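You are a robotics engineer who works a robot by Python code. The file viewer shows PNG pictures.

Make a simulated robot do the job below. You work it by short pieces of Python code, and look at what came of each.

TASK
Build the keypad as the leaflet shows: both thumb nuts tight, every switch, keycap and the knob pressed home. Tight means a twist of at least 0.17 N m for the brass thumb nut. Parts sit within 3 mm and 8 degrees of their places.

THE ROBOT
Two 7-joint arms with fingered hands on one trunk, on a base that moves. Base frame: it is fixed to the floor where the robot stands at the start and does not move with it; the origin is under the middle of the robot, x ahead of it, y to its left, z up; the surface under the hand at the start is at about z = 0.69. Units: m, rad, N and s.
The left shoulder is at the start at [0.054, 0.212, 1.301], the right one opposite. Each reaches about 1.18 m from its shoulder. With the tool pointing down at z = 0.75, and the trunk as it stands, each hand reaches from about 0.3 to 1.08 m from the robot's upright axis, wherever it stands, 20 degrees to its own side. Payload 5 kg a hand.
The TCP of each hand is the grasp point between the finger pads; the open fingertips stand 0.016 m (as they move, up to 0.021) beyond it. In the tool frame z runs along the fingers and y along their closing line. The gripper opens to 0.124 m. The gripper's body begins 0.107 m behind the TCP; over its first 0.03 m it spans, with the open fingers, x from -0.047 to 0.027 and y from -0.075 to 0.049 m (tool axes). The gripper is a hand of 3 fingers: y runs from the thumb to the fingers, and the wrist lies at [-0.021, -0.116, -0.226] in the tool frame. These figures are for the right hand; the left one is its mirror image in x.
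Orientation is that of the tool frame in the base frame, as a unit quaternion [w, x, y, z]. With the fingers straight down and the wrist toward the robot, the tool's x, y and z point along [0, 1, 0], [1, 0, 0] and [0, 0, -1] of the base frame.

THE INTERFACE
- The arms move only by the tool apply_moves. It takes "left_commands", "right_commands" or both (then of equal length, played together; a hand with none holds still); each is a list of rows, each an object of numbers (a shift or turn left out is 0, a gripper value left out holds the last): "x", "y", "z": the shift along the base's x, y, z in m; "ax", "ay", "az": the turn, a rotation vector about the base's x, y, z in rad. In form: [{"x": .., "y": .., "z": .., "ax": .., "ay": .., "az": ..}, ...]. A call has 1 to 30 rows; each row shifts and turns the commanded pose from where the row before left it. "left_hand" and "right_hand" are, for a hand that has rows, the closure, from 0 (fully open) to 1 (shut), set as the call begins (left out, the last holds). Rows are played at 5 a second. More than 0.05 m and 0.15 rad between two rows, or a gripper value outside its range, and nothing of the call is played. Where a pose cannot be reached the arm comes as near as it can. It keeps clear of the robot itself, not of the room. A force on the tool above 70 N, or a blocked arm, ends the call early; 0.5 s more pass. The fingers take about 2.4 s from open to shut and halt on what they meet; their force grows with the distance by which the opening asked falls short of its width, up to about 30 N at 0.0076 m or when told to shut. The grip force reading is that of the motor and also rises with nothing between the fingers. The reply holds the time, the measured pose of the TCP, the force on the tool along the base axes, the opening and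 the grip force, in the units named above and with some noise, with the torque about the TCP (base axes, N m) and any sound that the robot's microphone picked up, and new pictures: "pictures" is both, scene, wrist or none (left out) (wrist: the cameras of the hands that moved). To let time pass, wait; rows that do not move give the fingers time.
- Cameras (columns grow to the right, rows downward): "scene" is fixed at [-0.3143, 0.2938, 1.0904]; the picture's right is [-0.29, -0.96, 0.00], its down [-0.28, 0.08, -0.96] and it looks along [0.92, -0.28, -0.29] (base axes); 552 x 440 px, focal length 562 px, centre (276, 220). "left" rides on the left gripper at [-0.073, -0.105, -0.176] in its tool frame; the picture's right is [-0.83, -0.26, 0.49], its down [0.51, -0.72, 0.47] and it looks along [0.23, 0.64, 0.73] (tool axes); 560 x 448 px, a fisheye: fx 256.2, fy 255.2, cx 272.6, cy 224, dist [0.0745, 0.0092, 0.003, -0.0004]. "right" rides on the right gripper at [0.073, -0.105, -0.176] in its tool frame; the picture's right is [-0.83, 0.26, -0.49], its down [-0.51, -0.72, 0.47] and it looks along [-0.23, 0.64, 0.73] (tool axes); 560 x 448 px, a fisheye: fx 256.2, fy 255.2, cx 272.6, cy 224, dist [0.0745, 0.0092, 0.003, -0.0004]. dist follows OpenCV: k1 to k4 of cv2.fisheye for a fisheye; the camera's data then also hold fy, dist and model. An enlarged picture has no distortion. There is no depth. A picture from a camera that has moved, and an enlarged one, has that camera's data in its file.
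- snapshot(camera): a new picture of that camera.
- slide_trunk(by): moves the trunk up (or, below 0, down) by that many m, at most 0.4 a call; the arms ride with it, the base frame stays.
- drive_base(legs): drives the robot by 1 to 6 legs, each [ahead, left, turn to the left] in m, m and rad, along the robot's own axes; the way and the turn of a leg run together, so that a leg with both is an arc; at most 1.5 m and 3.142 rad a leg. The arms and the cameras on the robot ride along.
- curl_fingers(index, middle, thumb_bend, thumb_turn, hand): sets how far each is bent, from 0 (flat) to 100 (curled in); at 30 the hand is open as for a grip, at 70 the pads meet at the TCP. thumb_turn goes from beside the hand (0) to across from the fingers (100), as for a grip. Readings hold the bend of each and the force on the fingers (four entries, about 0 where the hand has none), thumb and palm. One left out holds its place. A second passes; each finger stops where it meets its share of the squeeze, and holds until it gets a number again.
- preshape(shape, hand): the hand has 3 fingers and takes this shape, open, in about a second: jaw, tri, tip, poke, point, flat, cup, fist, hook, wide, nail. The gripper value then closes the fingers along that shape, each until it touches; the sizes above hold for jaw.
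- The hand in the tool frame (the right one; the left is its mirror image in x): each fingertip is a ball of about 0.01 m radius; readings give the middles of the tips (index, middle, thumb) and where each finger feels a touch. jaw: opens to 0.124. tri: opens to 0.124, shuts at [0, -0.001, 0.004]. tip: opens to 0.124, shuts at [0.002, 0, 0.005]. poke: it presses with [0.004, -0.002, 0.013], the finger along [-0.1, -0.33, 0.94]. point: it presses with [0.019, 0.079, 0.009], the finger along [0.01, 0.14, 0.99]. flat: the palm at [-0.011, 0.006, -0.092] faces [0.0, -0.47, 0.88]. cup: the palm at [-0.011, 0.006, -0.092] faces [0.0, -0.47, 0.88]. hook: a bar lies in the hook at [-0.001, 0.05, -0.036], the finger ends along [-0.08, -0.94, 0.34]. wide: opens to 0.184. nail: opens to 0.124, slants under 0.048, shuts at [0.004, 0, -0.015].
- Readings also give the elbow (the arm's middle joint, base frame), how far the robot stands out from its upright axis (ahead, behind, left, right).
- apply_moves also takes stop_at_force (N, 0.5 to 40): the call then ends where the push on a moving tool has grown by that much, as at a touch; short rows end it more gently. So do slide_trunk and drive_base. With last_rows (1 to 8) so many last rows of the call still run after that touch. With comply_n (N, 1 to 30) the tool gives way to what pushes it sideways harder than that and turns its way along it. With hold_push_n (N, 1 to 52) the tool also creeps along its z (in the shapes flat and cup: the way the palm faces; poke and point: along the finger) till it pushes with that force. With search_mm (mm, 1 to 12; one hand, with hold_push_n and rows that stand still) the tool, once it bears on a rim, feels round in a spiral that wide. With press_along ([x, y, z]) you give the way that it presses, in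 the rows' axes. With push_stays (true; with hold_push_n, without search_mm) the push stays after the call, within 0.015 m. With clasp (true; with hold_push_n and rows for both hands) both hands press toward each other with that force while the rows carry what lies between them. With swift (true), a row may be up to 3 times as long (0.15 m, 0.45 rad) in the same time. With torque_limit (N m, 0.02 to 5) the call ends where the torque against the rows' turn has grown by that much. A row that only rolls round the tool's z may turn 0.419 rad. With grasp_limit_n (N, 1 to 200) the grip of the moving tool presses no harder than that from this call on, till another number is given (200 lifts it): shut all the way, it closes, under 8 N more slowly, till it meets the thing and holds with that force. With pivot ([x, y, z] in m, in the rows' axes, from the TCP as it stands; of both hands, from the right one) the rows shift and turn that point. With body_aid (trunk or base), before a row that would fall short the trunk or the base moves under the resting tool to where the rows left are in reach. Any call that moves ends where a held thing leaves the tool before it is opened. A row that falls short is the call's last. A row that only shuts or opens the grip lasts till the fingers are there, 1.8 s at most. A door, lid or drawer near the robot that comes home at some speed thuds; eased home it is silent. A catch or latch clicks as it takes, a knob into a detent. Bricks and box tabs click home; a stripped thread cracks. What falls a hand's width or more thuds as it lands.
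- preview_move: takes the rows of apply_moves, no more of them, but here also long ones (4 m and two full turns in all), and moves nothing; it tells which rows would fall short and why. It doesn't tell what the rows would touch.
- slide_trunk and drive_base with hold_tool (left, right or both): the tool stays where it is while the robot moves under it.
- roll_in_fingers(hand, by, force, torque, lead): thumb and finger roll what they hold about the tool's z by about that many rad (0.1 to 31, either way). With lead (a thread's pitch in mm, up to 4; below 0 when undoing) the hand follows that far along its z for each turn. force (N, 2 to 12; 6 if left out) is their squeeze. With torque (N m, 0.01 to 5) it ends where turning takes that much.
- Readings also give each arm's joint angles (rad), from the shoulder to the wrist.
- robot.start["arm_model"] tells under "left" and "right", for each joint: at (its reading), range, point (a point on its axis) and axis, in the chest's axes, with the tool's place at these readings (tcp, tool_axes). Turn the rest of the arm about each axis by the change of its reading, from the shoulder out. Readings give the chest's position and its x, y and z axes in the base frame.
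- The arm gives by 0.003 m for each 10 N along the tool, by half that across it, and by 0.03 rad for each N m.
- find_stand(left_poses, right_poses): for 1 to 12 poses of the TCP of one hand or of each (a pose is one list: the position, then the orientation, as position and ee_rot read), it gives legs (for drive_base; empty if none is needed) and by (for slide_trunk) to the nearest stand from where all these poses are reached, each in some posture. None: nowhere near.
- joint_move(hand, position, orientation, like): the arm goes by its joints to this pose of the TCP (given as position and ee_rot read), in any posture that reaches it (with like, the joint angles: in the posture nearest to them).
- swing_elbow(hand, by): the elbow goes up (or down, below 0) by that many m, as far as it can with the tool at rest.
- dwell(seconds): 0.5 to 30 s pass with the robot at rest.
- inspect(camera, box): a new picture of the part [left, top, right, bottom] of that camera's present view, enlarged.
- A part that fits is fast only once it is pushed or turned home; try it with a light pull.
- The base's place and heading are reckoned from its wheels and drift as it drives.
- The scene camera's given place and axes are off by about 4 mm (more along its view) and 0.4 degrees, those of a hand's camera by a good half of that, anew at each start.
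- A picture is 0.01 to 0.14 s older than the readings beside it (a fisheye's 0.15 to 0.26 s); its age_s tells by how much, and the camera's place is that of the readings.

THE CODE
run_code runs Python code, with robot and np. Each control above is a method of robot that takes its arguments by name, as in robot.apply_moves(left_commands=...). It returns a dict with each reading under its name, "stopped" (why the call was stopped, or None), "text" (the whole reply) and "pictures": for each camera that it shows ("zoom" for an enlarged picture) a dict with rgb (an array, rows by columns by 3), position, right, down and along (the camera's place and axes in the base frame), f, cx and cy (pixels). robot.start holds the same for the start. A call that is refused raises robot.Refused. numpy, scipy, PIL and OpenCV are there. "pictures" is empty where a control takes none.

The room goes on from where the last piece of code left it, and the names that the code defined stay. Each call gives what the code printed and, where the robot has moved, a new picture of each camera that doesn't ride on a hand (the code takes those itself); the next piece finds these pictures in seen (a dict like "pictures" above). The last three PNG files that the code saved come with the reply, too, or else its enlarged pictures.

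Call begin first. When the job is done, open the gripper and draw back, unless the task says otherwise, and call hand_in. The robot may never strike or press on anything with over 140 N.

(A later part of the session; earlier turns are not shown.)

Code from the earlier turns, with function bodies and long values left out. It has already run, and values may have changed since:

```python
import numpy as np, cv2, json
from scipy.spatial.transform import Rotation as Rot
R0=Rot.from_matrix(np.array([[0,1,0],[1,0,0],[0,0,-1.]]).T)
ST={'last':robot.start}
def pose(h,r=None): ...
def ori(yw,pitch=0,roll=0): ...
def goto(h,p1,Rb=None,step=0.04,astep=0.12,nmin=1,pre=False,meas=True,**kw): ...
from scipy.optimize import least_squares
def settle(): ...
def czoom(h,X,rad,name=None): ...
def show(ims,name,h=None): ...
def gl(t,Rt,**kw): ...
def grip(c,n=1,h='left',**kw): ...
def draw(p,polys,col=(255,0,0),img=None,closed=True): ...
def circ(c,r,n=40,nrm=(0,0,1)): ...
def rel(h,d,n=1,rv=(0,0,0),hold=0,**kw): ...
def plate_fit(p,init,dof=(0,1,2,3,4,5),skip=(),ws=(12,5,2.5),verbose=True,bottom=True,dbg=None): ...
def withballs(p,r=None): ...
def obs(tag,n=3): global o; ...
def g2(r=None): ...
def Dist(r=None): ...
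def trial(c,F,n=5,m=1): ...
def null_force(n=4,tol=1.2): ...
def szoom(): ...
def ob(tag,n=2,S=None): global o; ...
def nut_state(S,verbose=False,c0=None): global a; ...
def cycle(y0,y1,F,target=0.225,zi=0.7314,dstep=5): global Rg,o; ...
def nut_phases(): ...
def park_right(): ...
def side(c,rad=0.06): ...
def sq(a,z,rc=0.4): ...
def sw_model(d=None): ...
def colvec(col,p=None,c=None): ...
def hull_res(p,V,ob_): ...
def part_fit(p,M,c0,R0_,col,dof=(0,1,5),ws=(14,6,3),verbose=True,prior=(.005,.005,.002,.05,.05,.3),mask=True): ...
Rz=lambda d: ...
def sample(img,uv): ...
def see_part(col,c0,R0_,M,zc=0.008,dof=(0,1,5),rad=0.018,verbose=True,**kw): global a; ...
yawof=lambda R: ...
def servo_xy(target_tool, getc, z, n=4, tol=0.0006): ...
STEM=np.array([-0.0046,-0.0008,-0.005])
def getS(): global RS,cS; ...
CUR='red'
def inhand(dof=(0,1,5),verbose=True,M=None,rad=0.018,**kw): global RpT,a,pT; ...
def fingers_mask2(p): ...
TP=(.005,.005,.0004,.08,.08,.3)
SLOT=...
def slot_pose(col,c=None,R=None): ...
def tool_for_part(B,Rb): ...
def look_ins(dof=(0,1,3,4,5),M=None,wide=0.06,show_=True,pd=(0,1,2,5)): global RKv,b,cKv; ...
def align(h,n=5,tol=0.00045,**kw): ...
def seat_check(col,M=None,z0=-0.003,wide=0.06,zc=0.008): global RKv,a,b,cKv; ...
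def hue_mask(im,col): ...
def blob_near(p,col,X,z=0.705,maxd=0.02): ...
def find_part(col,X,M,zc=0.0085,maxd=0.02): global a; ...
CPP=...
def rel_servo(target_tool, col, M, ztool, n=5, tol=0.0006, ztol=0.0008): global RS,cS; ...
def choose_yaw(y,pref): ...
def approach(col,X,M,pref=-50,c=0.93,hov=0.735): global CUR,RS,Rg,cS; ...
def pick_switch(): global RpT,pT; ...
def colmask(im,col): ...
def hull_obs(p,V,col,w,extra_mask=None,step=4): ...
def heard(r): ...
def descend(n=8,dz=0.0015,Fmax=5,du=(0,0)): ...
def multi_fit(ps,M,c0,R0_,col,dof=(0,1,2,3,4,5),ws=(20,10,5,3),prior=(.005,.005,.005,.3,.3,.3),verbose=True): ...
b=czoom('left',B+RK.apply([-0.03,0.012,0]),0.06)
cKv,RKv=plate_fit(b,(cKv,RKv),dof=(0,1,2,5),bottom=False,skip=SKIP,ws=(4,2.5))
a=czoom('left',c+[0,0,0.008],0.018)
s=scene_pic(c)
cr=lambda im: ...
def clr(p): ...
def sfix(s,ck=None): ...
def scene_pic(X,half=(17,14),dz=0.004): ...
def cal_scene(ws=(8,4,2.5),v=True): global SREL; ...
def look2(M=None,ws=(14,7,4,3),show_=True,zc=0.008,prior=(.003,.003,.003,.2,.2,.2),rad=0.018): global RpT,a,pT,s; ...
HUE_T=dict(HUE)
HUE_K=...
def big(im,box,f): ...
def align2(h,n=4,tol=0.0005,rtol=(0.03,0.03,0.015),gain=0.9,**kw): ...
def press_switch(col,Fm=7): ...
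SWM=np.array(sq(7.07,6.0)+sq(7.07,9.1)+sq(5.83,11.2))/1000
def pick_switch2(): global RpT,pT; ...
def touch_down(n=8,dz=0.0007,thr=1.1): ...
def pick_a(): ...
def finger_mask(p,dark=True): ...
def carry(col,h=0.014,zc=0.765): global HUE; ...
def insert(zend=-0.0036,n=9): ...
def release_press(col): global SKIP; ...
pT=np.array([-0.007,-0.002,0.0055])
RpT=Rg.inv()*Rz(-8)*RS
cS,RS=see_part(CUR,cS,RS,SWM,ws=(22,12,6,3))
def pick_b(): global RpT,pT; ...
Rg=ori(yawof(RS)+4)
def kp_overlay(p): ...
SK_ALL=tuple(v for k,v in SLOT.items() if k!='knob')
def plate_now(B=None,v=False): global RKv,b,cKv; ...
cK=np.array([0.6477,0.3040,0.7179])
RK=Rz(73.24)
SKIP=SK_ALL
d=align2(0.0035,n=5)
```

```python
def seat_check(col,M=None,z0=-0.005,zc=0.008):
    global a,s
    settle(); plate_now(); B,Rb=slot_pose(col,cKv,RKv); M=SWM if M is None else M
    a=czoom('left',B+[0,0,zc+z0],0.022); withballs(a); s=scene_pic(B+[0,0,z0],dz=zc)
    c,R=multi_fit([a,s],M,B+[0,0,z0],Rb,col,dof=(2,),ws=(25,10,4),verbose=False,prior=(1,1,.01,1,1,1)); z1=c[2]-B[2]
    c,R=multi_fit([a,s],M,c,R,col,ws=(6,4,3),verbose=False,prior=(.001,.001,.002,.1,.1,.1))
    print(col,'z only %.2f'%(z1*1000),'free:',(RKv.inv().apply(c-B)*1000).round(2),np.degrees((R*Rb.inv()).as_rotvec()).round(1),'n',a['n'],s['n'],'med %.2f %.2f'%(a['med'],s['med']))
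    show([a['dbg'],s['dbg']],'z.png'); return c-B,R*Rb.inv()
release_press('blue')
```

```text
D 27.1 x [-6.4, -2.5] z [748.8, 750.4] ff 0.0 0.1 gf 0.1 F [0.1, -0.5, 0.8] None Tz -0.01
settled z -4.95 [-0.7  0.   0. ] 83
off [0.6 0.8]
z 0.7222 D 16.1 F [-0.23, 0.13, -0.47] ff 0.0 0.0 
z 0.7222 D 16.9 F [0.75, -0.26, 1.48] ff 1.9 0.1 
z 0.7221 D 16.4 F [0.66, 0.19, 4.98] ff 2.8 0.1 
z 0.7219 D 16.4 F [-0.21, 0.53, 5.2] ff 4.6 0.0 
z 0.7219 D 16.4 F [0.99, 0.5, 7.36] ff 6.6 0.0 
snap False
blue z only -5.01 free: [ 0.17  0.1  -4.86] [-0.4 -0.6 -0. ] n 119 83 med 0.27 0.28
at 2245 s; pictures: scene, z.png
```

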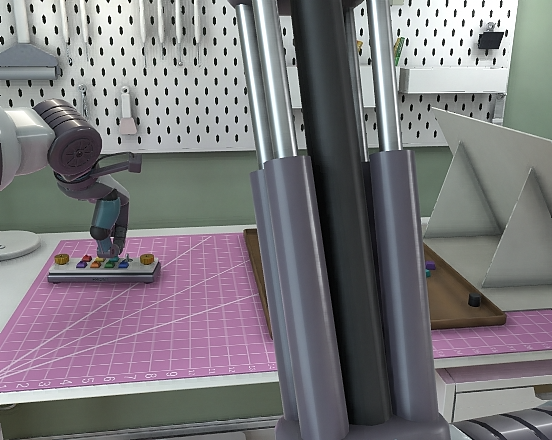

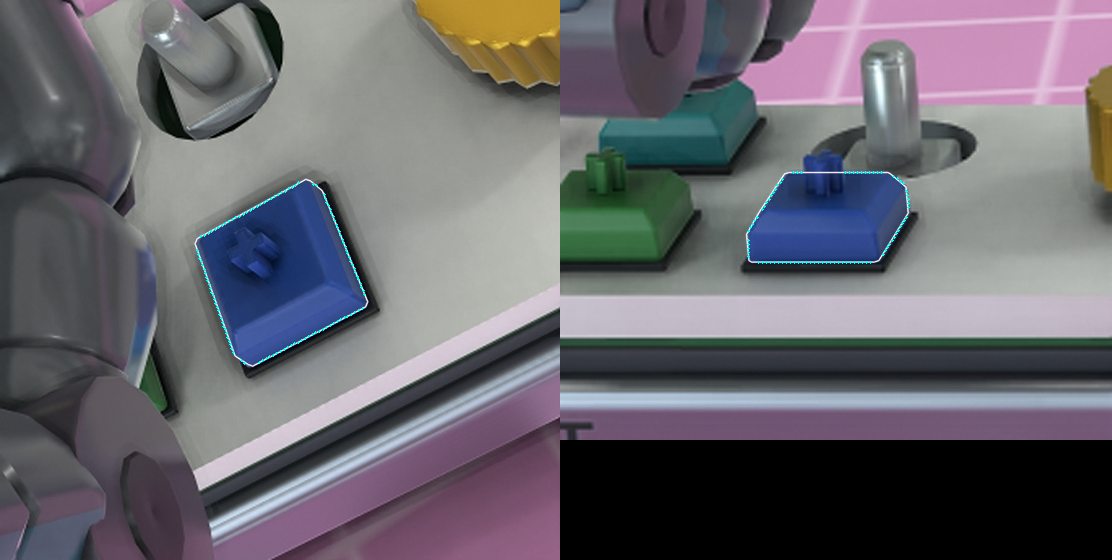

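```python
def descend(n=8,dz=0.0015,Fmax=5,du=(0,0),tch=False):
    for i in range(n):
        d=np.array([0,0,-dz])+(RK.apply([du[0],du[1],0]) if i==0 else 0)
        r=rel('left',d,1,hold=2); F=r.get('left_mean force') or r['left_wrist_force']
        print('z %.4f'%r['left_position'][2],'D %.1f'%(Dist(r)*1000),'F',F,'ff',r['left_finger forces'][0],r['left_finger forces'][4],heard(r),r.get('left_touch') if tch else '')
        if 'snap' in heard(r) or 'click' in heard(r) or np.abs(F).max()>Fmax: break
    return r
B,Rb=slot_pose('blue'); Rg_=ori(yawof(RK)-90); t=B-Rg_.apply([STEM[0],STEM[1],0]); t[2]=0.728
goto('left',t,Rg_,step=0.006,astep=0.06); settle(); plate_now(); B,Rb=slot_pose('blue',cKv,RKv)
q=b['Rt'].inv().apply(B-b['tcp']); e=q[:2]-np.array(STEM[:2]); print('off',(e*1000).round(1))
if np.abs(e).max()>0.0006: rel('left',b['Rt'].apply([e[0],e[1],0]),1)
r=rel('left',[0,0,-0.003],2); r=descend(12,dz=0.001,Fmax=11,tch=True)
z=czoom('left',B+[0,0.0,0.008],0.035); s=scene_pic(B,(24,18)); rel('left',[0,0,0.014],3); show([z,s],'z.png')
```

```text
off [-0.3  0.9]
z 0.7234 D 17.6 F [0.41, 0.08, -0.44] ff 0.0 0.1  None
z 0.7229 D 16.8 F [0.04, -0.19, 1.5] ff 0.0 0.1  None
z 0.7223 D 16.8 F [0.39, -0.79, 2.33] ff 0.0 0.1  None
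z 0.7222 D 16.8 F [0.06, -1.66, 2.03] ff 0.0 0.0  None
  ! heard: snap
z 0.7219 D 16.0 F [0.24, -1.06, 4.52] ff 8.5 0.0 heard: snap [[-0.0047, 0.0001, -0.0101], None, None]
at 2253 s; pictures: scene, z.png
```

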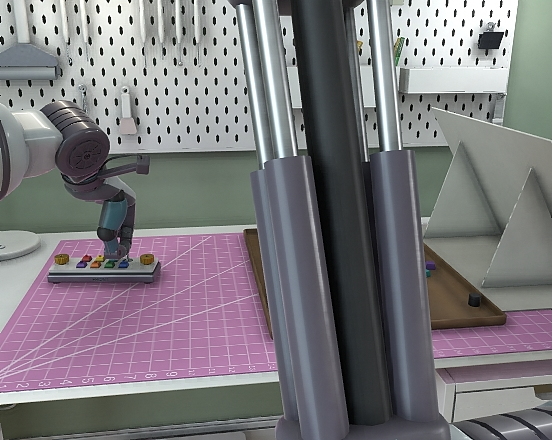

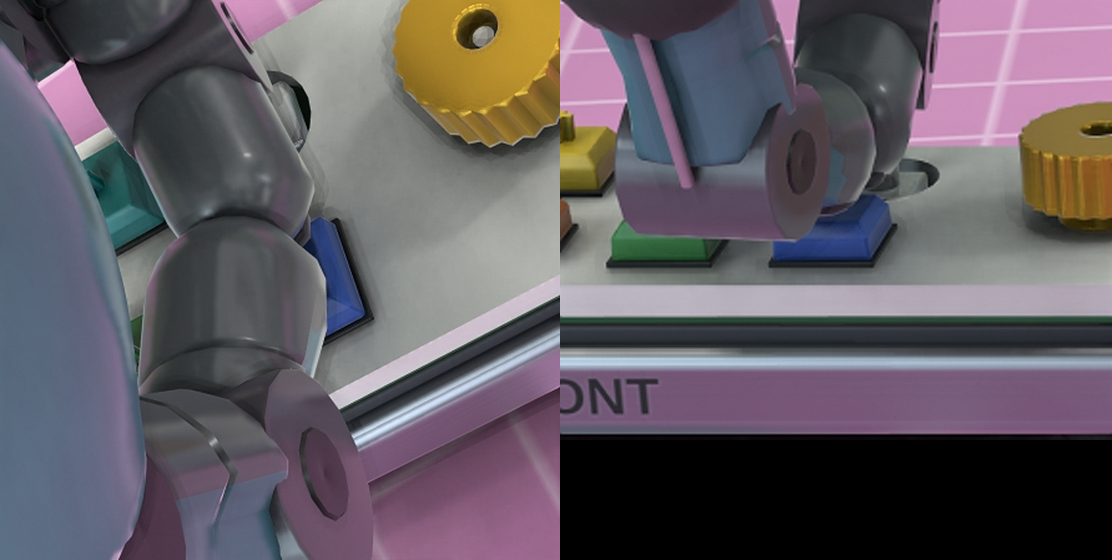

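```python
HUE=HUE_T
CPM=np.array(sq(8.9,0,0.6)+sq(7.0,10.5,0.6))/1000
print(approach('red',np.array(CPP['red'])-[0.005,0],CPM,pref=-45,c=0.88)); print(cS,yawof(RS),ST['last']['left_elbow']); w=czoom('left',cS,0.07); V1=czoom('left',cS+[0,0,0.005],0.016); show([a['dbg'],V1,w],'z.png')
```

```text
red n 104 med 0.16 c [ 0.3653 -0.0697  0.697 ] ypr [58.  0.  0.] tool [-17.7  -1.3  36.2]
True
[ 0.3653 -0.0697  0.697 ] -31.975622009193074 [0.2963, 0.4779, 0.8943]
at 2260 s; pictures: scene, z.png
```

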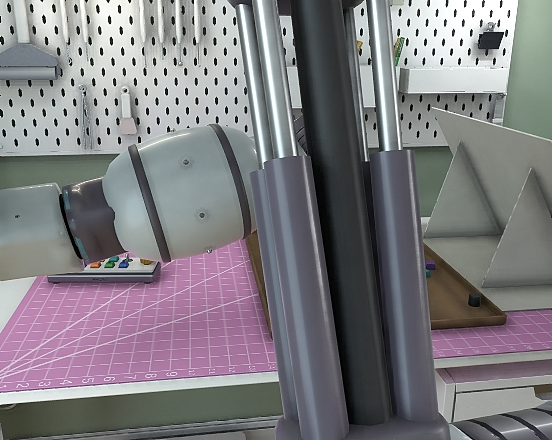

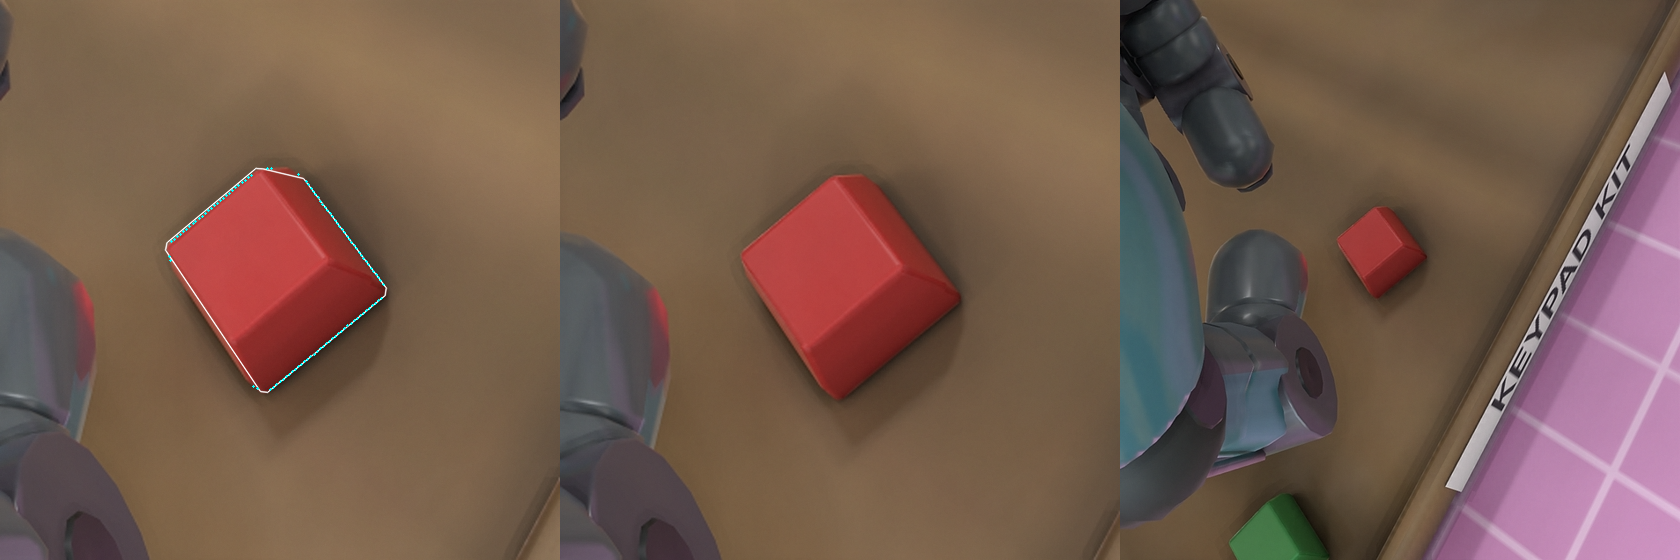

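```python
withballs(V1); Vs=[V1]; p0,Rt0=pose('left')
for dp,yw in [([0.0,0.11,0.005],-45),([0.11,0.08,0.005],-45),([0.07,-0.03,0.005],-60)]:
    gl(p0+dp,ori(yw),step=0.025); settle(); v=czoom('left',cS+[0,0,0.005],0.016); withballs(v); Vs.append(v)
    print(np.degrees(np.arcsin((v['position']-cS)[2]/np.linalg.norm(v['position']-cS))))
def capM(q): return np.array(sq(q[0],0,q[4])+sq(q[0],q[1],q[4])+sq(q[2],q[3],q[4]))/1000
q=np.array([8.8,3.5,6.8,10.5,0.4]); xs=[np.zeros(3) for v in Vs]; c0=cS.copy(); y0=yawof(RS)
for w_ in(16,8,4,3):
    obs=[hull_obs(v,c0+[x[0],x[1],0]+Rz(y0+np.degrees(x[2])).apply(capM(q)),'red',w_,finger_mask(v)) for v,x in zip(Vs,xs)]
    def g(z):
        return np.concatenate([hull_res(v,c0+[z[5+3*i],z[6+3*i],0]+Rz(y0+np.degrees(z[7+3*i])).apply(capM(z[:5])),o) for i,(v,o) in enumerate(zip(Vs,obs)) if len(o[0])]+[(z[:5]-q)/[3,3,3,3,.3],z[5:]/np.tile([.01,.01,.1],len(Vs))])
    z=least_squares(g,np.r_[q,np.concatenate(xs)],x_scale=np.r_[[1]*5,np.tile([.001,.001,.01],len(Vs))],loss='cauchy',f_scale=max(.5,w_/5)).x; q=z[:5]; xs=list(z[5:].reshape(-1,3))
print(q.round(2),[ (x*[1000,1000,57.3]).round(1) for x in xs],[len(o[0]) for o in obs],np.median(np.abs(g(z))))
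ims=[]
for v,x in zip(Vs,xs):
    R_=Rz(y0+np.degrees(x[2])); P=c0+[x[0],x[1],0]+R_.apply(capM(q)); o=[0,1,3,2,4,5,7,6]
    ims.append(draw(v,[P[k*8+np.array(o)] for k in range(3)],(255,255,255))[100:460,100:460])
show(ims,'z.png'); show([v['rgb'][100:460,100:460] for v in Vs],'y.png')
```

```text
50.53463266943582
62.00152949778492
76.88222986269116
[8.88 3.33 7.17 9.89 0.59] [array([-0. , -0. ,  0.1]), array([0.3, 0.3, 0.1]), array([ 0.9, -0.7, -0. ]), array([ 0. , -1.1, -0. ])] [142, 122, 207, 188] 0.2311540104282066
at 2266 s; pictures: scene, z.png, y.png
```

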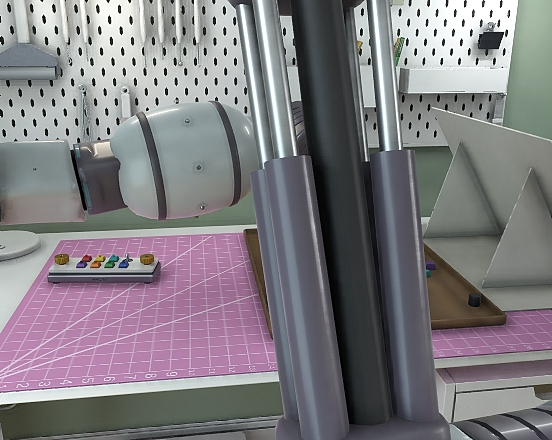

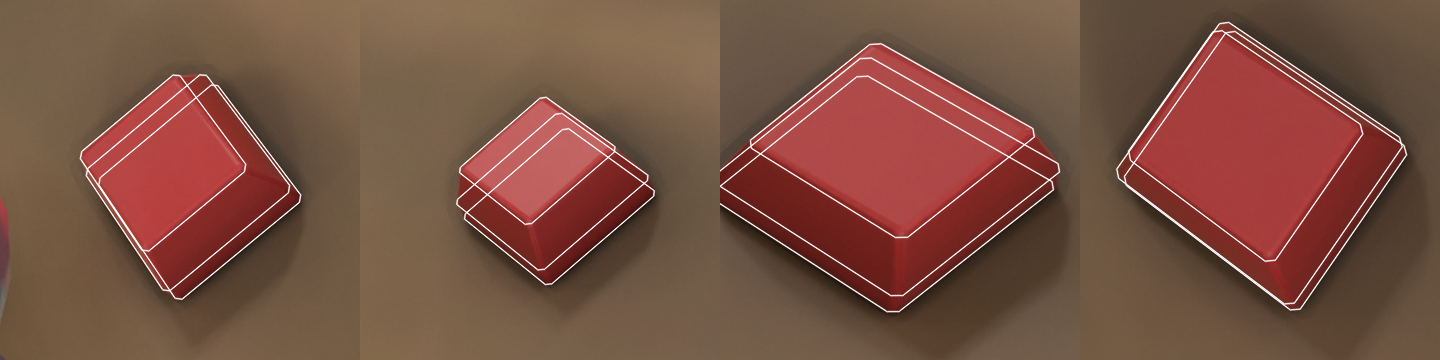

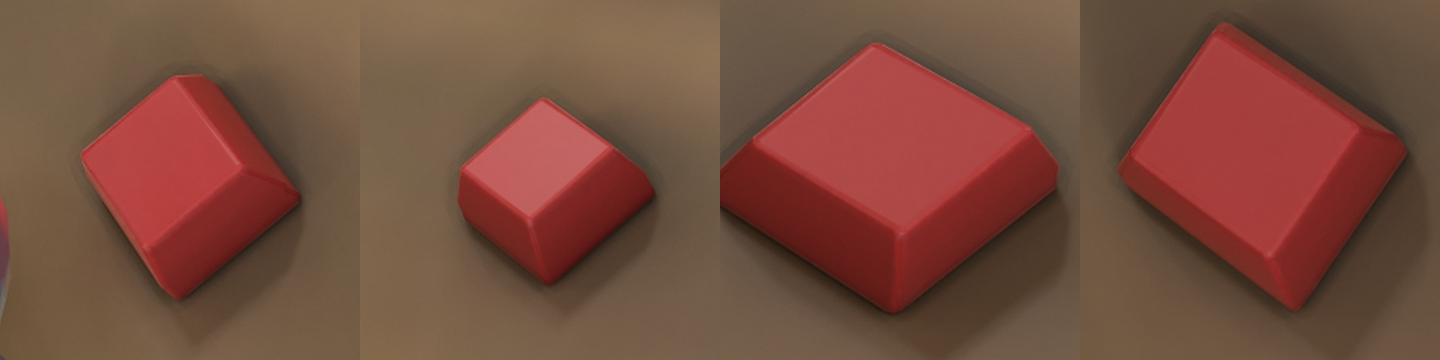

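```python
CPM=capM([8.9,3.3,7.12,10.0,0.55]); MM=CPM
CAPP=np.array([-0.0044,-0.0012])
def cap_a(zf=0.0008,c=0.9):
    global Rg
    Rg=ori(yawof(RS)+6); t=cS-Rg.apply([*CAPP,0]); t[2]=0.708
    grip(c,1,grasp_limit_n=200)
    goto('left',t+[0,0,0.012],Rg,step=0.012,astep=0.09); goto('left',t,Rg,step=0.005); print(*g2())
    rel_servo(CAPP,CUR,CPM,0.0075,n=3); return rel_servo(CAPP,CUR,CPM,zf,n=4)
cap_a(); w=czoom('left',cS,0.04); show([a['dbg'],w],'z.png'); print(*g2())
```

```text
D 32.8 x [-4.8, -3.1] z [720.5, 724.2] ff 0.0 0.0 gf 0.0 F [0.5, -0.6, 0.1] None Tz 0.0
  e [-1.7  0.7  2.5] n 102 med 0.31 yaw -32.0 [-0.17, 0.08, -0.23]
  e [-0.1 -0.2  1.6] n 96 med 0.24 yaw -32.0 [0.15, 0.06, -0.25]
  e [ 0.8  0.2 -0.2] n 94 med 0.22 yaw -32.0 [0.22, 0.08, -0.25]
  e [0.8 0.2 6.5] n 94 med 0.21 yaw -32.1 [-0.22, -0.02, 0.32]
  e [-0.4 -0.8  0. ] n 99 med 0.21 yaw -32.1 [-0.27, -0.3, -0.48]
  e [-0.   0.7  0.7] n 86 med 0.18 yaw -32.3 [-0.12, 0.25, -0.35]
  e [ 1.   0.7 -0.1] n 81 med 0.18 yaw -32.2 [0.12, -0.34, 0.69]
D 32.8 x [-4.8, -1.5] z [712.1, 714.8] ff 0.1 0.6 gf 0.0 F [-0.5, 0.8, 0.9] [0.12, -0.34, 0.69] Tz 0.03
at 2275 s; pictures: scene, z.png
```

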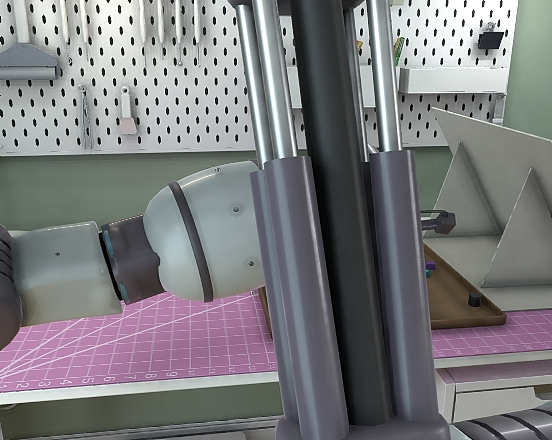

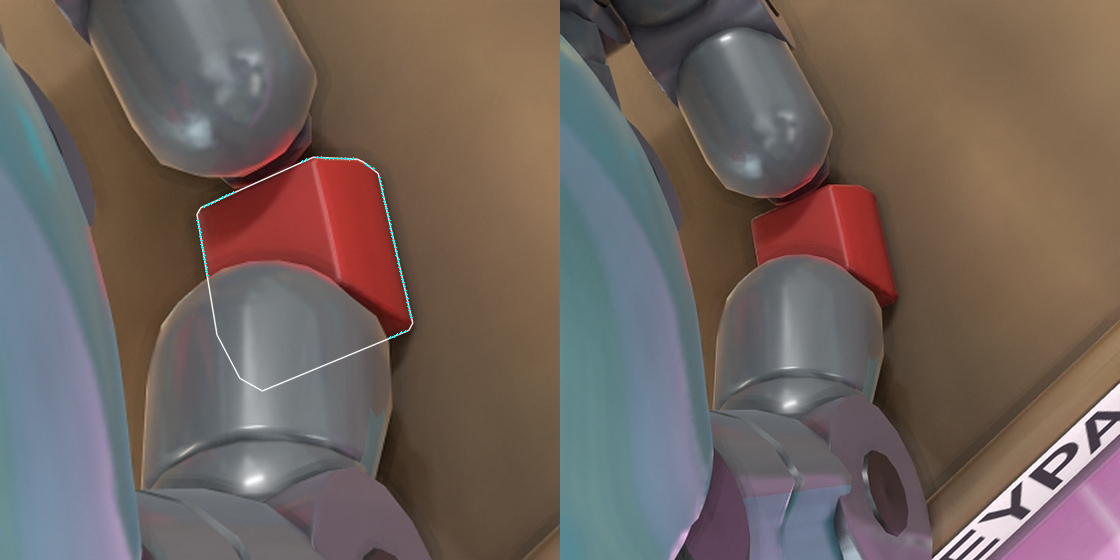

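```python
def cap_b(lim=4,zf=0.0008):
    global pT,RpT
    i1=a['dbg']; r=grip(1.0,5,grasp_limit_n=lim); print(*g2(),r.get('left_touch'))
    r=rel('left',[0,0,0.005],2,hold=1); print(*g2(),r.get('left_touch'))
    pT=np.array([CAPP[0],CAPP[1],zf]); RpT=ori(0).inv()*Rz(-6); inhand(M=CPM,ws=(22,12,6,3),rad=0.02); inhand(M=CPM,dof=(0,1,3,4,5),prior=TP,rad=0.02); p1=pT.copy(); i2=a['dbg']
    r=rel('left',[0,0,0.008],2,hold=1); inhand(M=CPM,dof=(0,1,3,4,5),prior=TP,rad=0.02); print('moved in hand',((pT-p1)*1000).round(2),'D %.1f'%(Dist()*1000)); show([i1,i2,a['dbg']],'z.png')
cap_b()
```

```text
D 31.1 x [-5.1, -3.0] z [713.2, 714.5] ff 3.3 3.9 gf 4.0 F [-0.2, 0.0, 1.1] [0.1, 0.0, 1.32] Tz 0.01 [[0.0011, 0.0067, -0.0064], None, [0.002, -0.0093, -0.0063]]
D 31.1 x [-5.1, -3.0] z [716.7, 718.0] ff 3.2 3.2 gf 3.8 F [0.3, -0.1, -0.4] None Tz 0.02 [[0.0006, 0.0074, -0.0059], None, [0.0024, -0.0093, -0.0059]]
red n 75 med 0.23 c [ 0.3655 -0.0697  0.7006] ypr [-30.2   0.2   0.2] tool [-3.7 -1.4  0.8]
red n 77 med 0.16 c [ 0.3656 -0.0698  0.7006] ypr [-31.   -2.3  -0.1] tool [-3.7 -1.2  0.8]
red n 78 med 0.22 c [ 0.3654 -0.0697  0.7097] ypr [-30.9  -2.4  -0.1] tool [-3.7 -1.2  0.8]
moved in hand [-0.01  0.   -0.  ] D 31.1
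at 2278 s; pictures: scene, z.png
```

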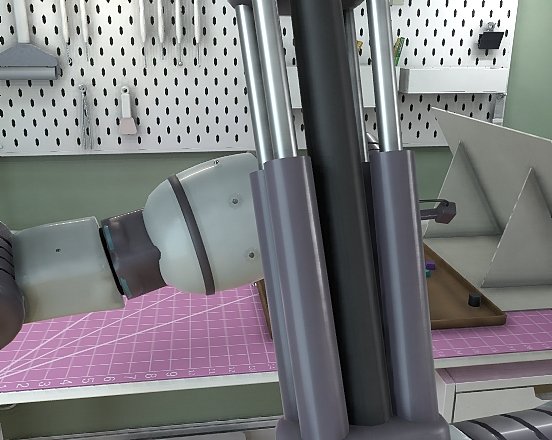

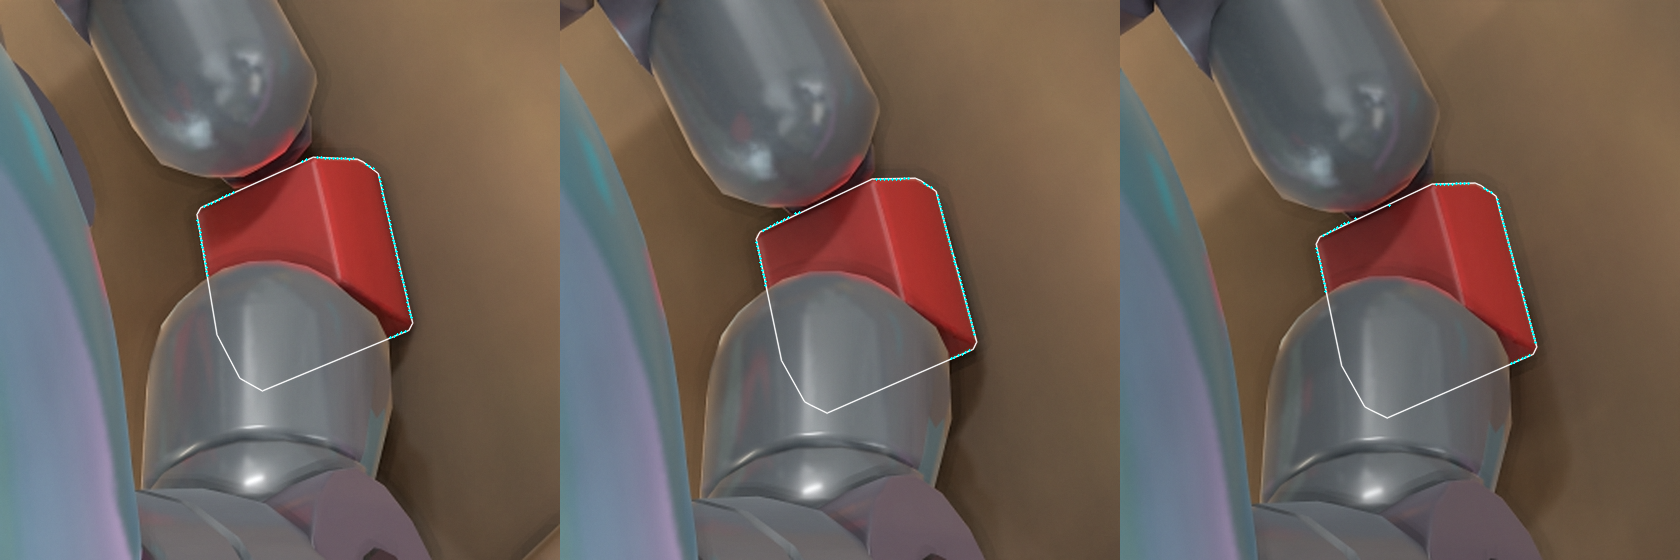

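```python
def carry(col,h=0.014,zc=0.765,zcen=0.008):
    global HUE
    pos,Rt=pose('left'); rel('left',[0,0,zc-pos[2]],5)
    B,Rb=slot_pose(col); t,Rg_=tool_for_part(B+[0,0,h],Rb); print('hand ypr',(Rg_*R0.inv()).as_euler('ZYX',degrees=True).round(1))
    r=gl(np.r_[t[:2],zc],Rg_,step=0.02,astep=0.07); print(*g2(),r['left_elbow']); HUE=HUE_K
    inhand(dof=(0,1,3,4,5),prior=TP,M=MM,rad=0.02); t,Rg_=tool_for_part(B+[0,0,h],Rb)
    goto('left',t,Rg_,step=0.008,astep=0.05); look2(ws=(22,12,6,3),zc=zcen,rad=0.02); return look2(zc=zcen,rad=0.02)
carry('red',h=0.021,zc=0.755,zcen=0.002)
```

```text
hand ypr [-12.    2.5   0.6]
D 31.1 x [-5.1, -3.0] z [771.2, 773.8] ff 3.2 3.0 gf 4.3 F [-0.1, -0.1, 0.2] None Tz 0.04 [0.2825, 0.7127, 1.013]
red n 93 med 0.19 c [0.6735 0.3344 0.7553] ypr [-15.5   2.6  -0.1] tool [-3.7 -1.6  0.8]
red uvz [ 0.62  0.12 19.86] rot [0.9 0.4 0.2] n 74 59 med 0.21 0.39 pT [-3.6 -1.5  1. ] kp [0.6484 0.3039 0.7173] 73.19 F [-0.15, 0.09, -0.01] D 31.1
red uvz [ 0.65  0.18 19.93] rot [0.9 0.2 0.4] n 74 60 med 0.19 0.38 pT [-3.6 -1.6  1. ] kp [0.6485 0.3038 0.7173] 73.19 F [0.32, -0.19, 0.13] D 31.1
at 2287 s; pictures: scene, z.png
```

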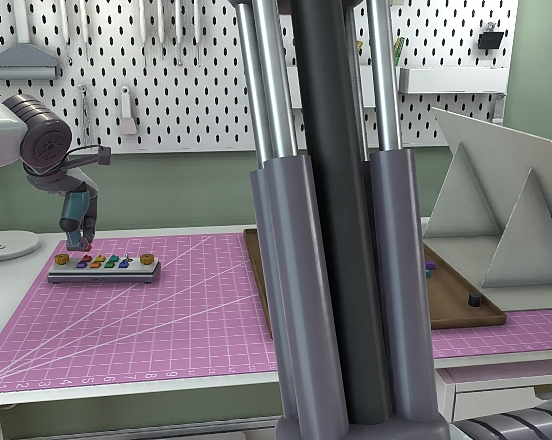

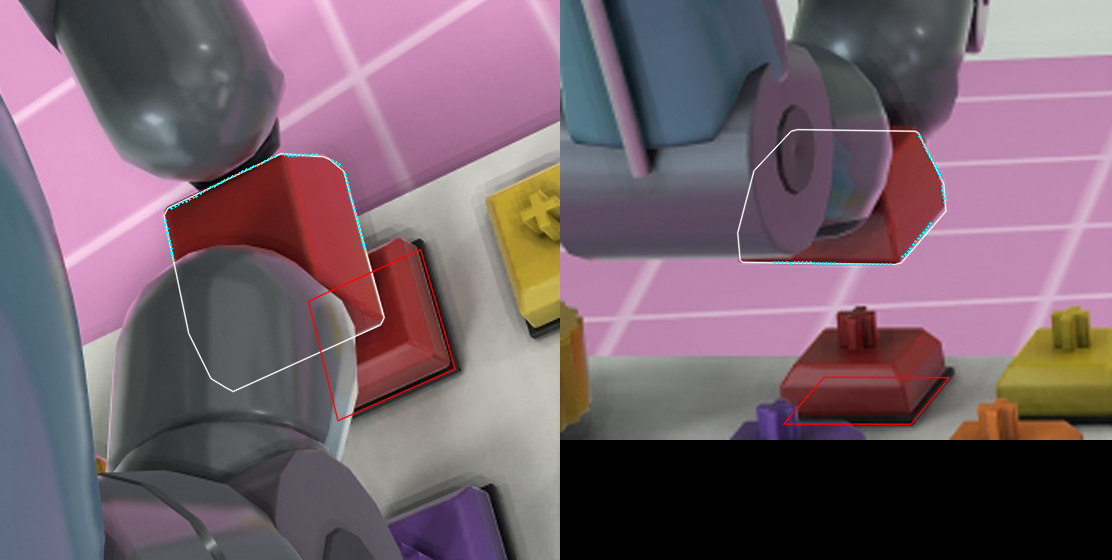

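```python
q=np.array([8.9,3.5,6.95,10.5,0.5]); cH=a['tcp']+a['Rt'].apply(pT); RH=a['Rt']*RpT; xh=np.zeros(6)
for w_ in(6,4,3):
    HUE=HUE_T; obs=[hull_obs(v,c0+[x[0],x[1],0]+Rz(y0+np.degrees(x[2])).apply(capM(q)),'red',w_,finger_mask(v)) for v,x in zip(Vs,xs)]
    HUE=HUE_K; Vh=lambda q,x:cH+x[:3]+(Rot.from_rotvec(x[3:])*RH).apply(capM(q)); oh=[hull_obs(p,Vh(q,xh),'red',w_,finger_mask(p)) for p in(a,s)]
    def g(z):
        return np.concatenate([hull_res(v,c0+[z[5+3*i],z[6+3*i],0]+Rz(y0+np.degrees(z[7+3*i])).apply(capM(z[:5])),o) for i,(v,o) in enumerate(zip(Vs,obs))]+[2*hull_res(p,Vh(z[:5],z[-6:]),o) for p,o in zip((a,s),oh)]+[(z[:5]-q)/[3,3,3,3,.3],z[5:-6]/np.tile([.01,.01,.1],len(Vs)),z[-6:]/[.003,.003,.003,.1,.1,.1]])
    z=least_squares(g,np.r_[q,np.concatenate(xs),xh],x_scale=np.r_[[1]*5,np.tile([.001,.001,.01],len(Vs)),[.001]*3,[.01]*3],loss='cauchy',f_scale=max(.5,w_/5)).x; q=z[:5]; xs=list(z[5:-6].reshape(-1,3)); xh=z[-6:]
print(q.round(2),(xh*[1e3,1e3,1e3,57,57,57]).round(1),[len(o[0]) for o in oh],np.median(np.abs(g(z))))
CPM=capM(q); MM=CPM
KW=dict(zc=0.002,rad=0.02,ws=(8,5,3))
d=align2(0.012,n=5,**KW)
```

```text
[8.87 3.59 7.17 9.92 0.66] [ 0.  -0.  -0.   0.1  0.  -0.1] [74, 57] 0.2396685533984797
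red uvz [ 0.65  0.12 19.93] rot [0.8 0.3 0.1] n 74 65 med 0.16 0.29 pT [-3.6 -1.5  1. ] kp [0.6485 0.3038 0.7173] 73.19 F [-0.38, -0.23, -0.4] D 31.1
red uvz [ 0.71 -0.74 11.84] rot [-1.7  1.4 -0.2] n 70 43 med 0.41 0.45 pT [-3.8 -1.7  0.8] kp [0.6484 0.3038 0.7182] 73.19 F [-0.27, 0.24, -0.03] D 31.1
red uvz [ 0.79  0.31 12.7 ] rot [-1.7  1.1 -0.3] n 64 46 med 0.33 0.47 pT [-3.8 -1.7  0.9] kp [0.6481 0.3033 0.718 ] 73.18 F [-0.02, -0.18, -0.3] D 31.1
red uvz [ 0.03  1.32 12.29] rot [ 0.5 -0.4 -0. ] n 61 40 med 0.41 0.20 pT [-3.8 -1.6  0.8] kp [0.6491 0.3035 0.7181] 73.39 F [0.41, 0.13, 0.11] D 31.1
red uvz [ 0.02  0.2  12.24] rot [ 0.3 -0.2 -0.2] n 63 41 med 0.40 0.23 pT [-3.8 -1.6  0.8] kp [0.6482 0.3032 0.7172] 73.39 F [0.09, -0.3, 0.04] D 31.1
at 2292 s; pictures: scene, z.png
```

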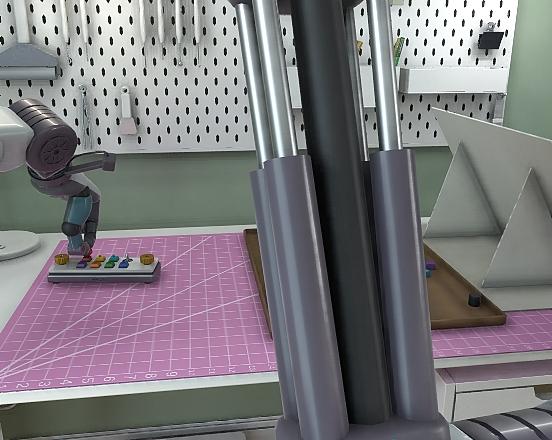

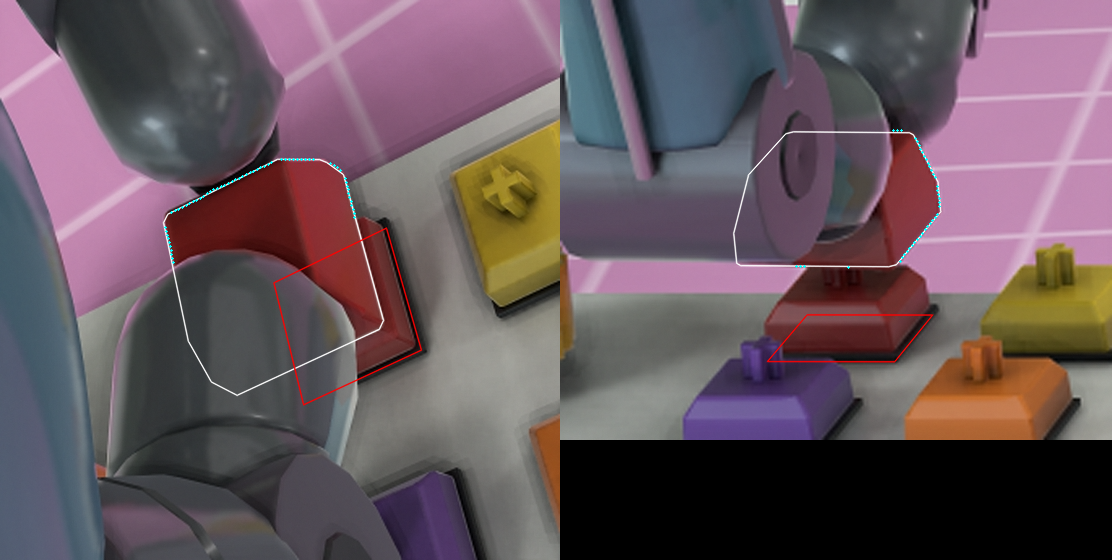

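```python
KT=dict(zc=0.002,rad=0.02,ws=(6,4,3),prior=(.00015,.00015,.00015,.006,.006,.006))
def cap_down(zend=0.002,n=12,Fm=1.5):
    for i in range(n):
        d,dR=look2(**KT); z=-d[2]; ang=np.abs(dR.as_rotvec()).max(); F=ST['last']['left_mean force']
        if z<zend: return 'low'
        if np.abs(F).max()>Fm: return 'force'
        if np.abs(d[:2]).max()>0.002 or ang>0.09 or a['n']<20 or a['med']>1: return 'doubt'
        lat=np.where(np.abs(d[:2])>0.0005,d[:2]*0.7,0)
        dz=0.0013 if (np.abs(d[:2]).max()<0.0009 or z>0.012) else 0
        r=rel('left',[lat[0],lat[1],-dz],1,hold=1); print('   ',r['left_wrist_force'],heard(r))
    return 'n'
print(cap_down(zend=0.006))
```

```text
red uvz [ 0.02  0.26 12.19] rot [ 0.3 -0.2 -0.1] n 63 41 med 0.48 0.31 pT [-3.8 -1.6  0.8] kp [0.6482 0.3031 0.7172] 73.39 F [-0.05, 0.06, -0.05] D 31.1
    [0.3, 0.3, -0.1] 
red uvz [-0.03 -0.76 11.23] rot [ 0.3 -0.1 -0.2] n 65 37 med 0.43 0.28 pT [-3.8 -1.7  0.7] kp [0.6479 0.3037 0.7181] 73.40 F [-0.33, -0.12, -0.6] D 31.1
    [0.8, 0.5, 1.0] 
red uvz [-1.05 -0.61  9.74] rot [ 0.3 -0.2 -0.5] n 64 41 med 0.27 0.40 pT [-3.8 -1.6  0.7] kp [0.6478 0.3045 0.7183] 73.39 F [0.17, 0.29, 0.66] D 30.4
    [0.8, 0.5, -0.5] 
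red uvz [0.2  0.36 9.61] rot [ 0.3 -1.1 -0.4] n 60 40 med 0.27 0.47 pT [-3.8 -1.5  0.8] kp [0.6482 0.3028 0.7183] 73.39 F [0.05, 0.09, -0.03] D 32.2
    [0.4, -0.2, -1.0] 
red uvz [0.12 0.34 8.71] rot [ 0.2 -0.6 -0.5] n 60 32 med 0.45 0.41 pT [-3.8 -1.6  0.7] kp [0.648  0.3037 0.7172] 73.40 F [-0.14, 0.08, -0.03] D 32.2
    [0.6, 0.8, 0.4] 
red uvz [-0.12  0.34  6.95] rot [-1.4 -0.  -0.8] n 60 33 med 0.41 0.38 pT [-4.  -1.6  0.6] kp [0.6487 0.3036 0.7175] 73.40 F [0.39, -0.14, 0.47] D 30.4
    [0.1, -0.6, 1.4] 
red uvz [0.29 0.27 6.74] rot [-1.8  0.1  0.5] n 57 28 med 0.32 0.28 pT [-4.2 -1.5  0.5] kp [0.6483 0.3031 0.7172] 73.40 F [-0.43, -0.74, 1.92] D 30.4
force
at 2299 s; pictures: scene, z.png
```

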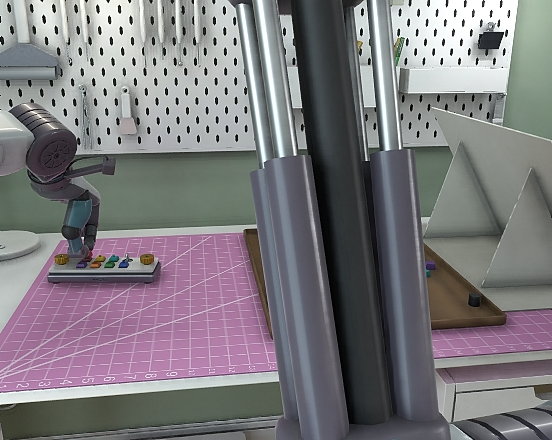

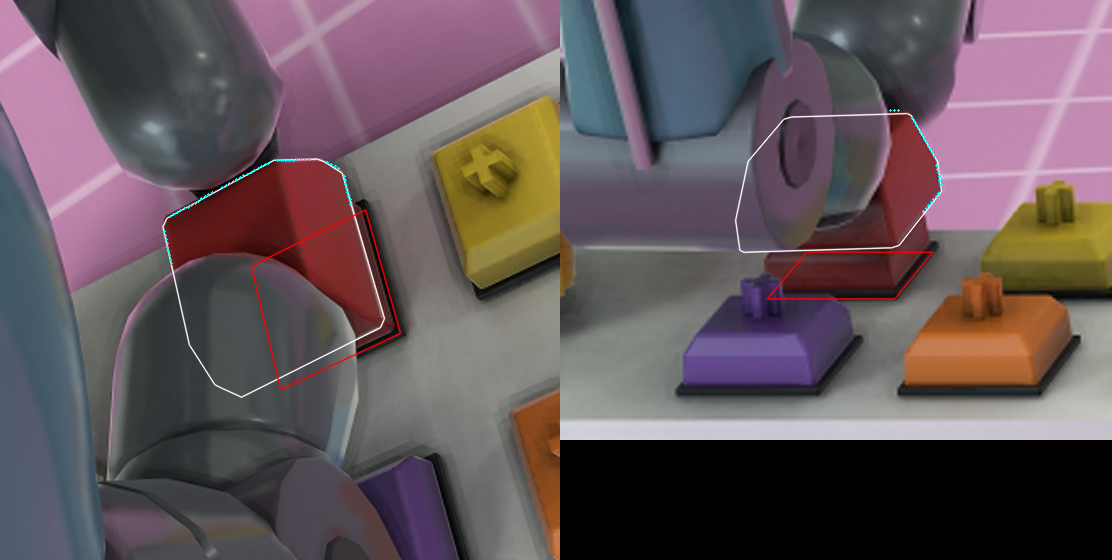

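```python
r=descend(5,dz=0.0008,Fmax=5); d,dR=look2(zc=0.002,rad=0.02,ws=(10,5,3))
```

```text
z 0.7243 D 30.4 F [1.44, -0.49, 2.29] ff 4.9 3.2  
z 0.7241 D 31.1 F [1.02, -0.51, 4.53] ff 5.0 4.9  
z 0.7240 D 31.1 F [1.82, -0.46, 4.66] ff 5.9 3.6  
z 0.7238 D 30.5 F [0.52, -0.05, 6.33] ff 5.4 5.9  
red uvz [ 0.46 -0.47  6.04] rot [-1.  -4.2  2.5] n 65 24 med 0.89 0.22 pT [-4.1 -0.3  0.6] kp [0.6484 0.3039 0.7178] 73.41 F [-0.11, 0.35, 6.81] D 30.5
at 2302 s; pictures: scene, z.png
```

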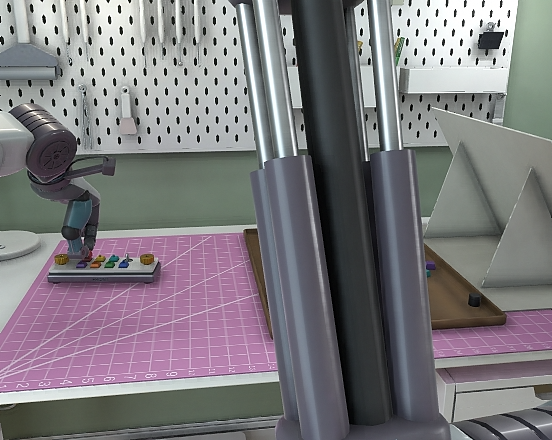

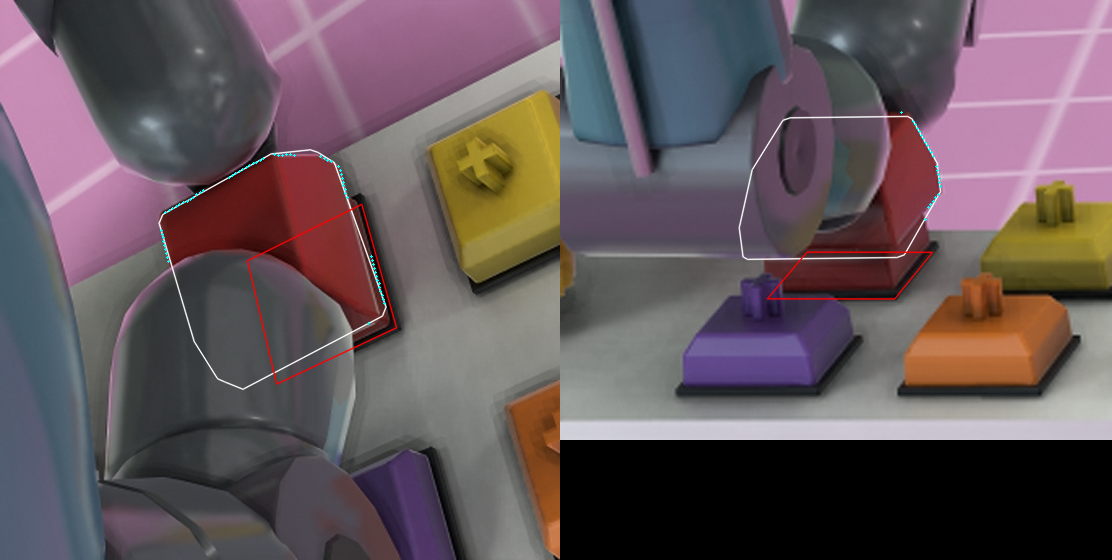

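```python
r=rel('left',[0,0,0.0022],2,hold=1); print(*g2())
r=grip(0.885,3,grasp_limit_n=5); print(*g2()); r=rel('left',[0,0,0.012],4,hold=1); rel('left',RK.apply([0.014,0,0.002]),2,hold=1)
seat_check('red',M=CPM,z0=0.0065,zc=0.004)
```

```text
D 30.5 x [-4.6, -2.9] z [738.5, 741.3] ff 4.7 5.2 gf 4.6 F [-0.1, 1.1, 4.9] None Tz 0.0
D 34.1 x [-4.6, -3.3] z [737.6, 739.8] ff 0.0 0.0 gf 0.1 F [-0.6, 0.1, 0.3] [0.11, 0.26, 0.31] Tz -0.02
red z only 7.06 free: [0.15 0.33 7.  ] [-0.2 -1.1 -0.8] n 123 90 med 0.47 0.41
at 2307 s; pictures: scene, z.png
```

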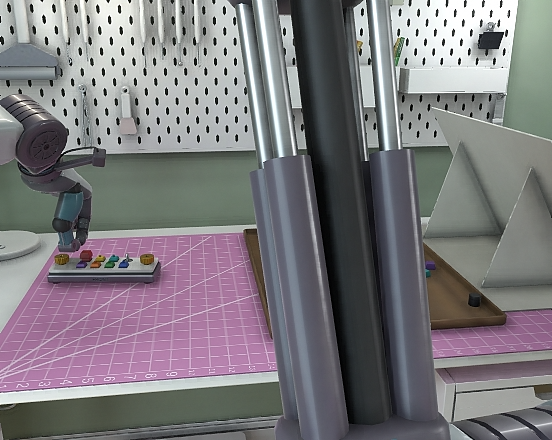

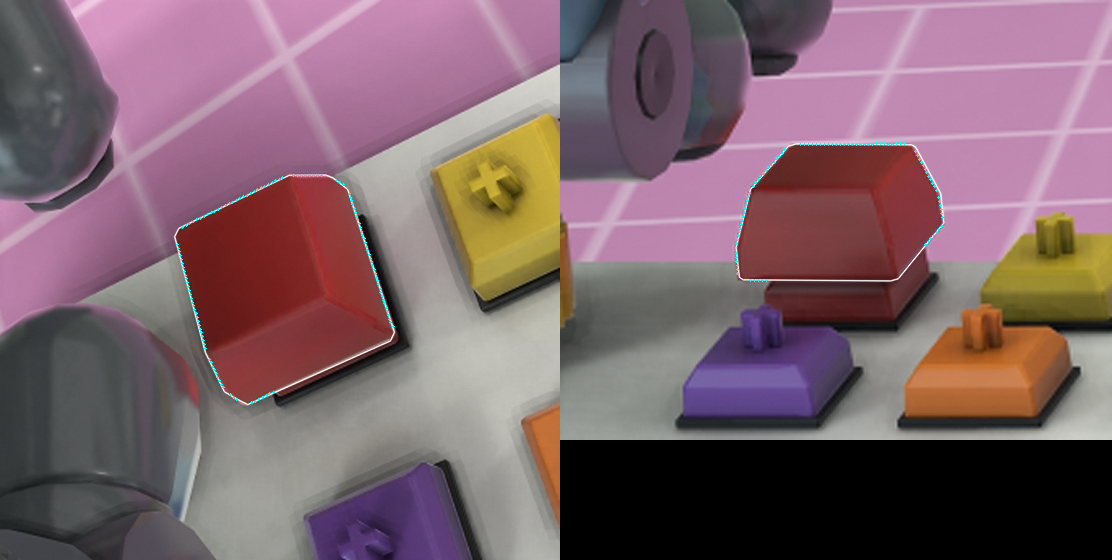

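```python
def press_top(col,ztop,Fm=11,n=16):
    pos,Rt=pose('left'); zc=cK[2]+ztop-0.0055
    if pos[2]<zc+0.005: rel('left',[0,0,zc+0.006-pos[2]],3)
    grip(1.0,2,grasp_limit_n=3)
    B,Rb=slot_pose(col); Rg_=ori(yawof(RK)-90); t=B-Rg_.apply([STEM[0],STEM[1],0]); t[2]=zc+0.006
    goto('left',t,Rg_,step=0.006,astep=0.06); settle(); plate_now(); B,Rb=slot_pose(col,cKv,RKv)
    q=b['Rt'].inv().apply(B-b['tcp']); e=q[:2]-np.array(STEM[:2]); print('off',(e*1000).round(1))
    if np.abs(e).max()>0.0008: rel('left',b['Rt'].apply([e[0],e[1],0]),1)
    r=rel('left',[0,0,-0.003],2)
    r=descend(n,dz=0.001,Fmax=Fm); ok='snap' in heard(r) or 'click' in heard(r)
    if ok: r=descend(1,dz=0.0006,Fmax=Fm)
    rel('left',[0,0,0.014],3); return ok
print(press_top('red',0.017)); rel('left',RK.apply([0.014,0,0.002]),2,hold=1); seat_check('red',M=CPM,z0=0.0065,zc=0.004)
```

```text
off [-1.6 -1.9]
z 0.7324 D 16.9 F [-0.01, 0.02, 0.11] ff 0.0 0.0  
z 0.7310 D 16.9 F [-0.36, 0.33, -0.09] ff 0.1 0.1  
z 0.7300 D 16.9 F [0.21, -0.28, 1.09] ff 0.0 0.0  
z 0.7300 D 16.9 F [0.35, -0.07, 0.72] ff 0.0 0.0  
z 0.7295 D 17.0 F [0.35, 0.1, 2.78] ff 0.0 0.0  
z 0.7304 D 17.0 F [0.4, -0.89, 3.9] ff 0.0 0.1  
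z 0.7302 D 17.0 F [0.85, -1.77, 6.92] ff 0.0 0.1  
z 0.7300 D 17.0 F [1.33, -0.8, 7.96] ff 0.0 0.0  
  ! heard: snap
z 0.7300 D 17.0 F [1.28, -1.39, 9.06] ff 0.0 0.0 heard: snap 
z 0.7298 D 17.0 F [1.24, -0.27, 10.85] ff 11.9 0.1  
True
red z only 7.21 free: [0.05 0.09 7.25] [ 0.2 -0.3 -0.7] n 119 91 med 0.30 0.48
at 2321 s; pictures: scene, z.png
```

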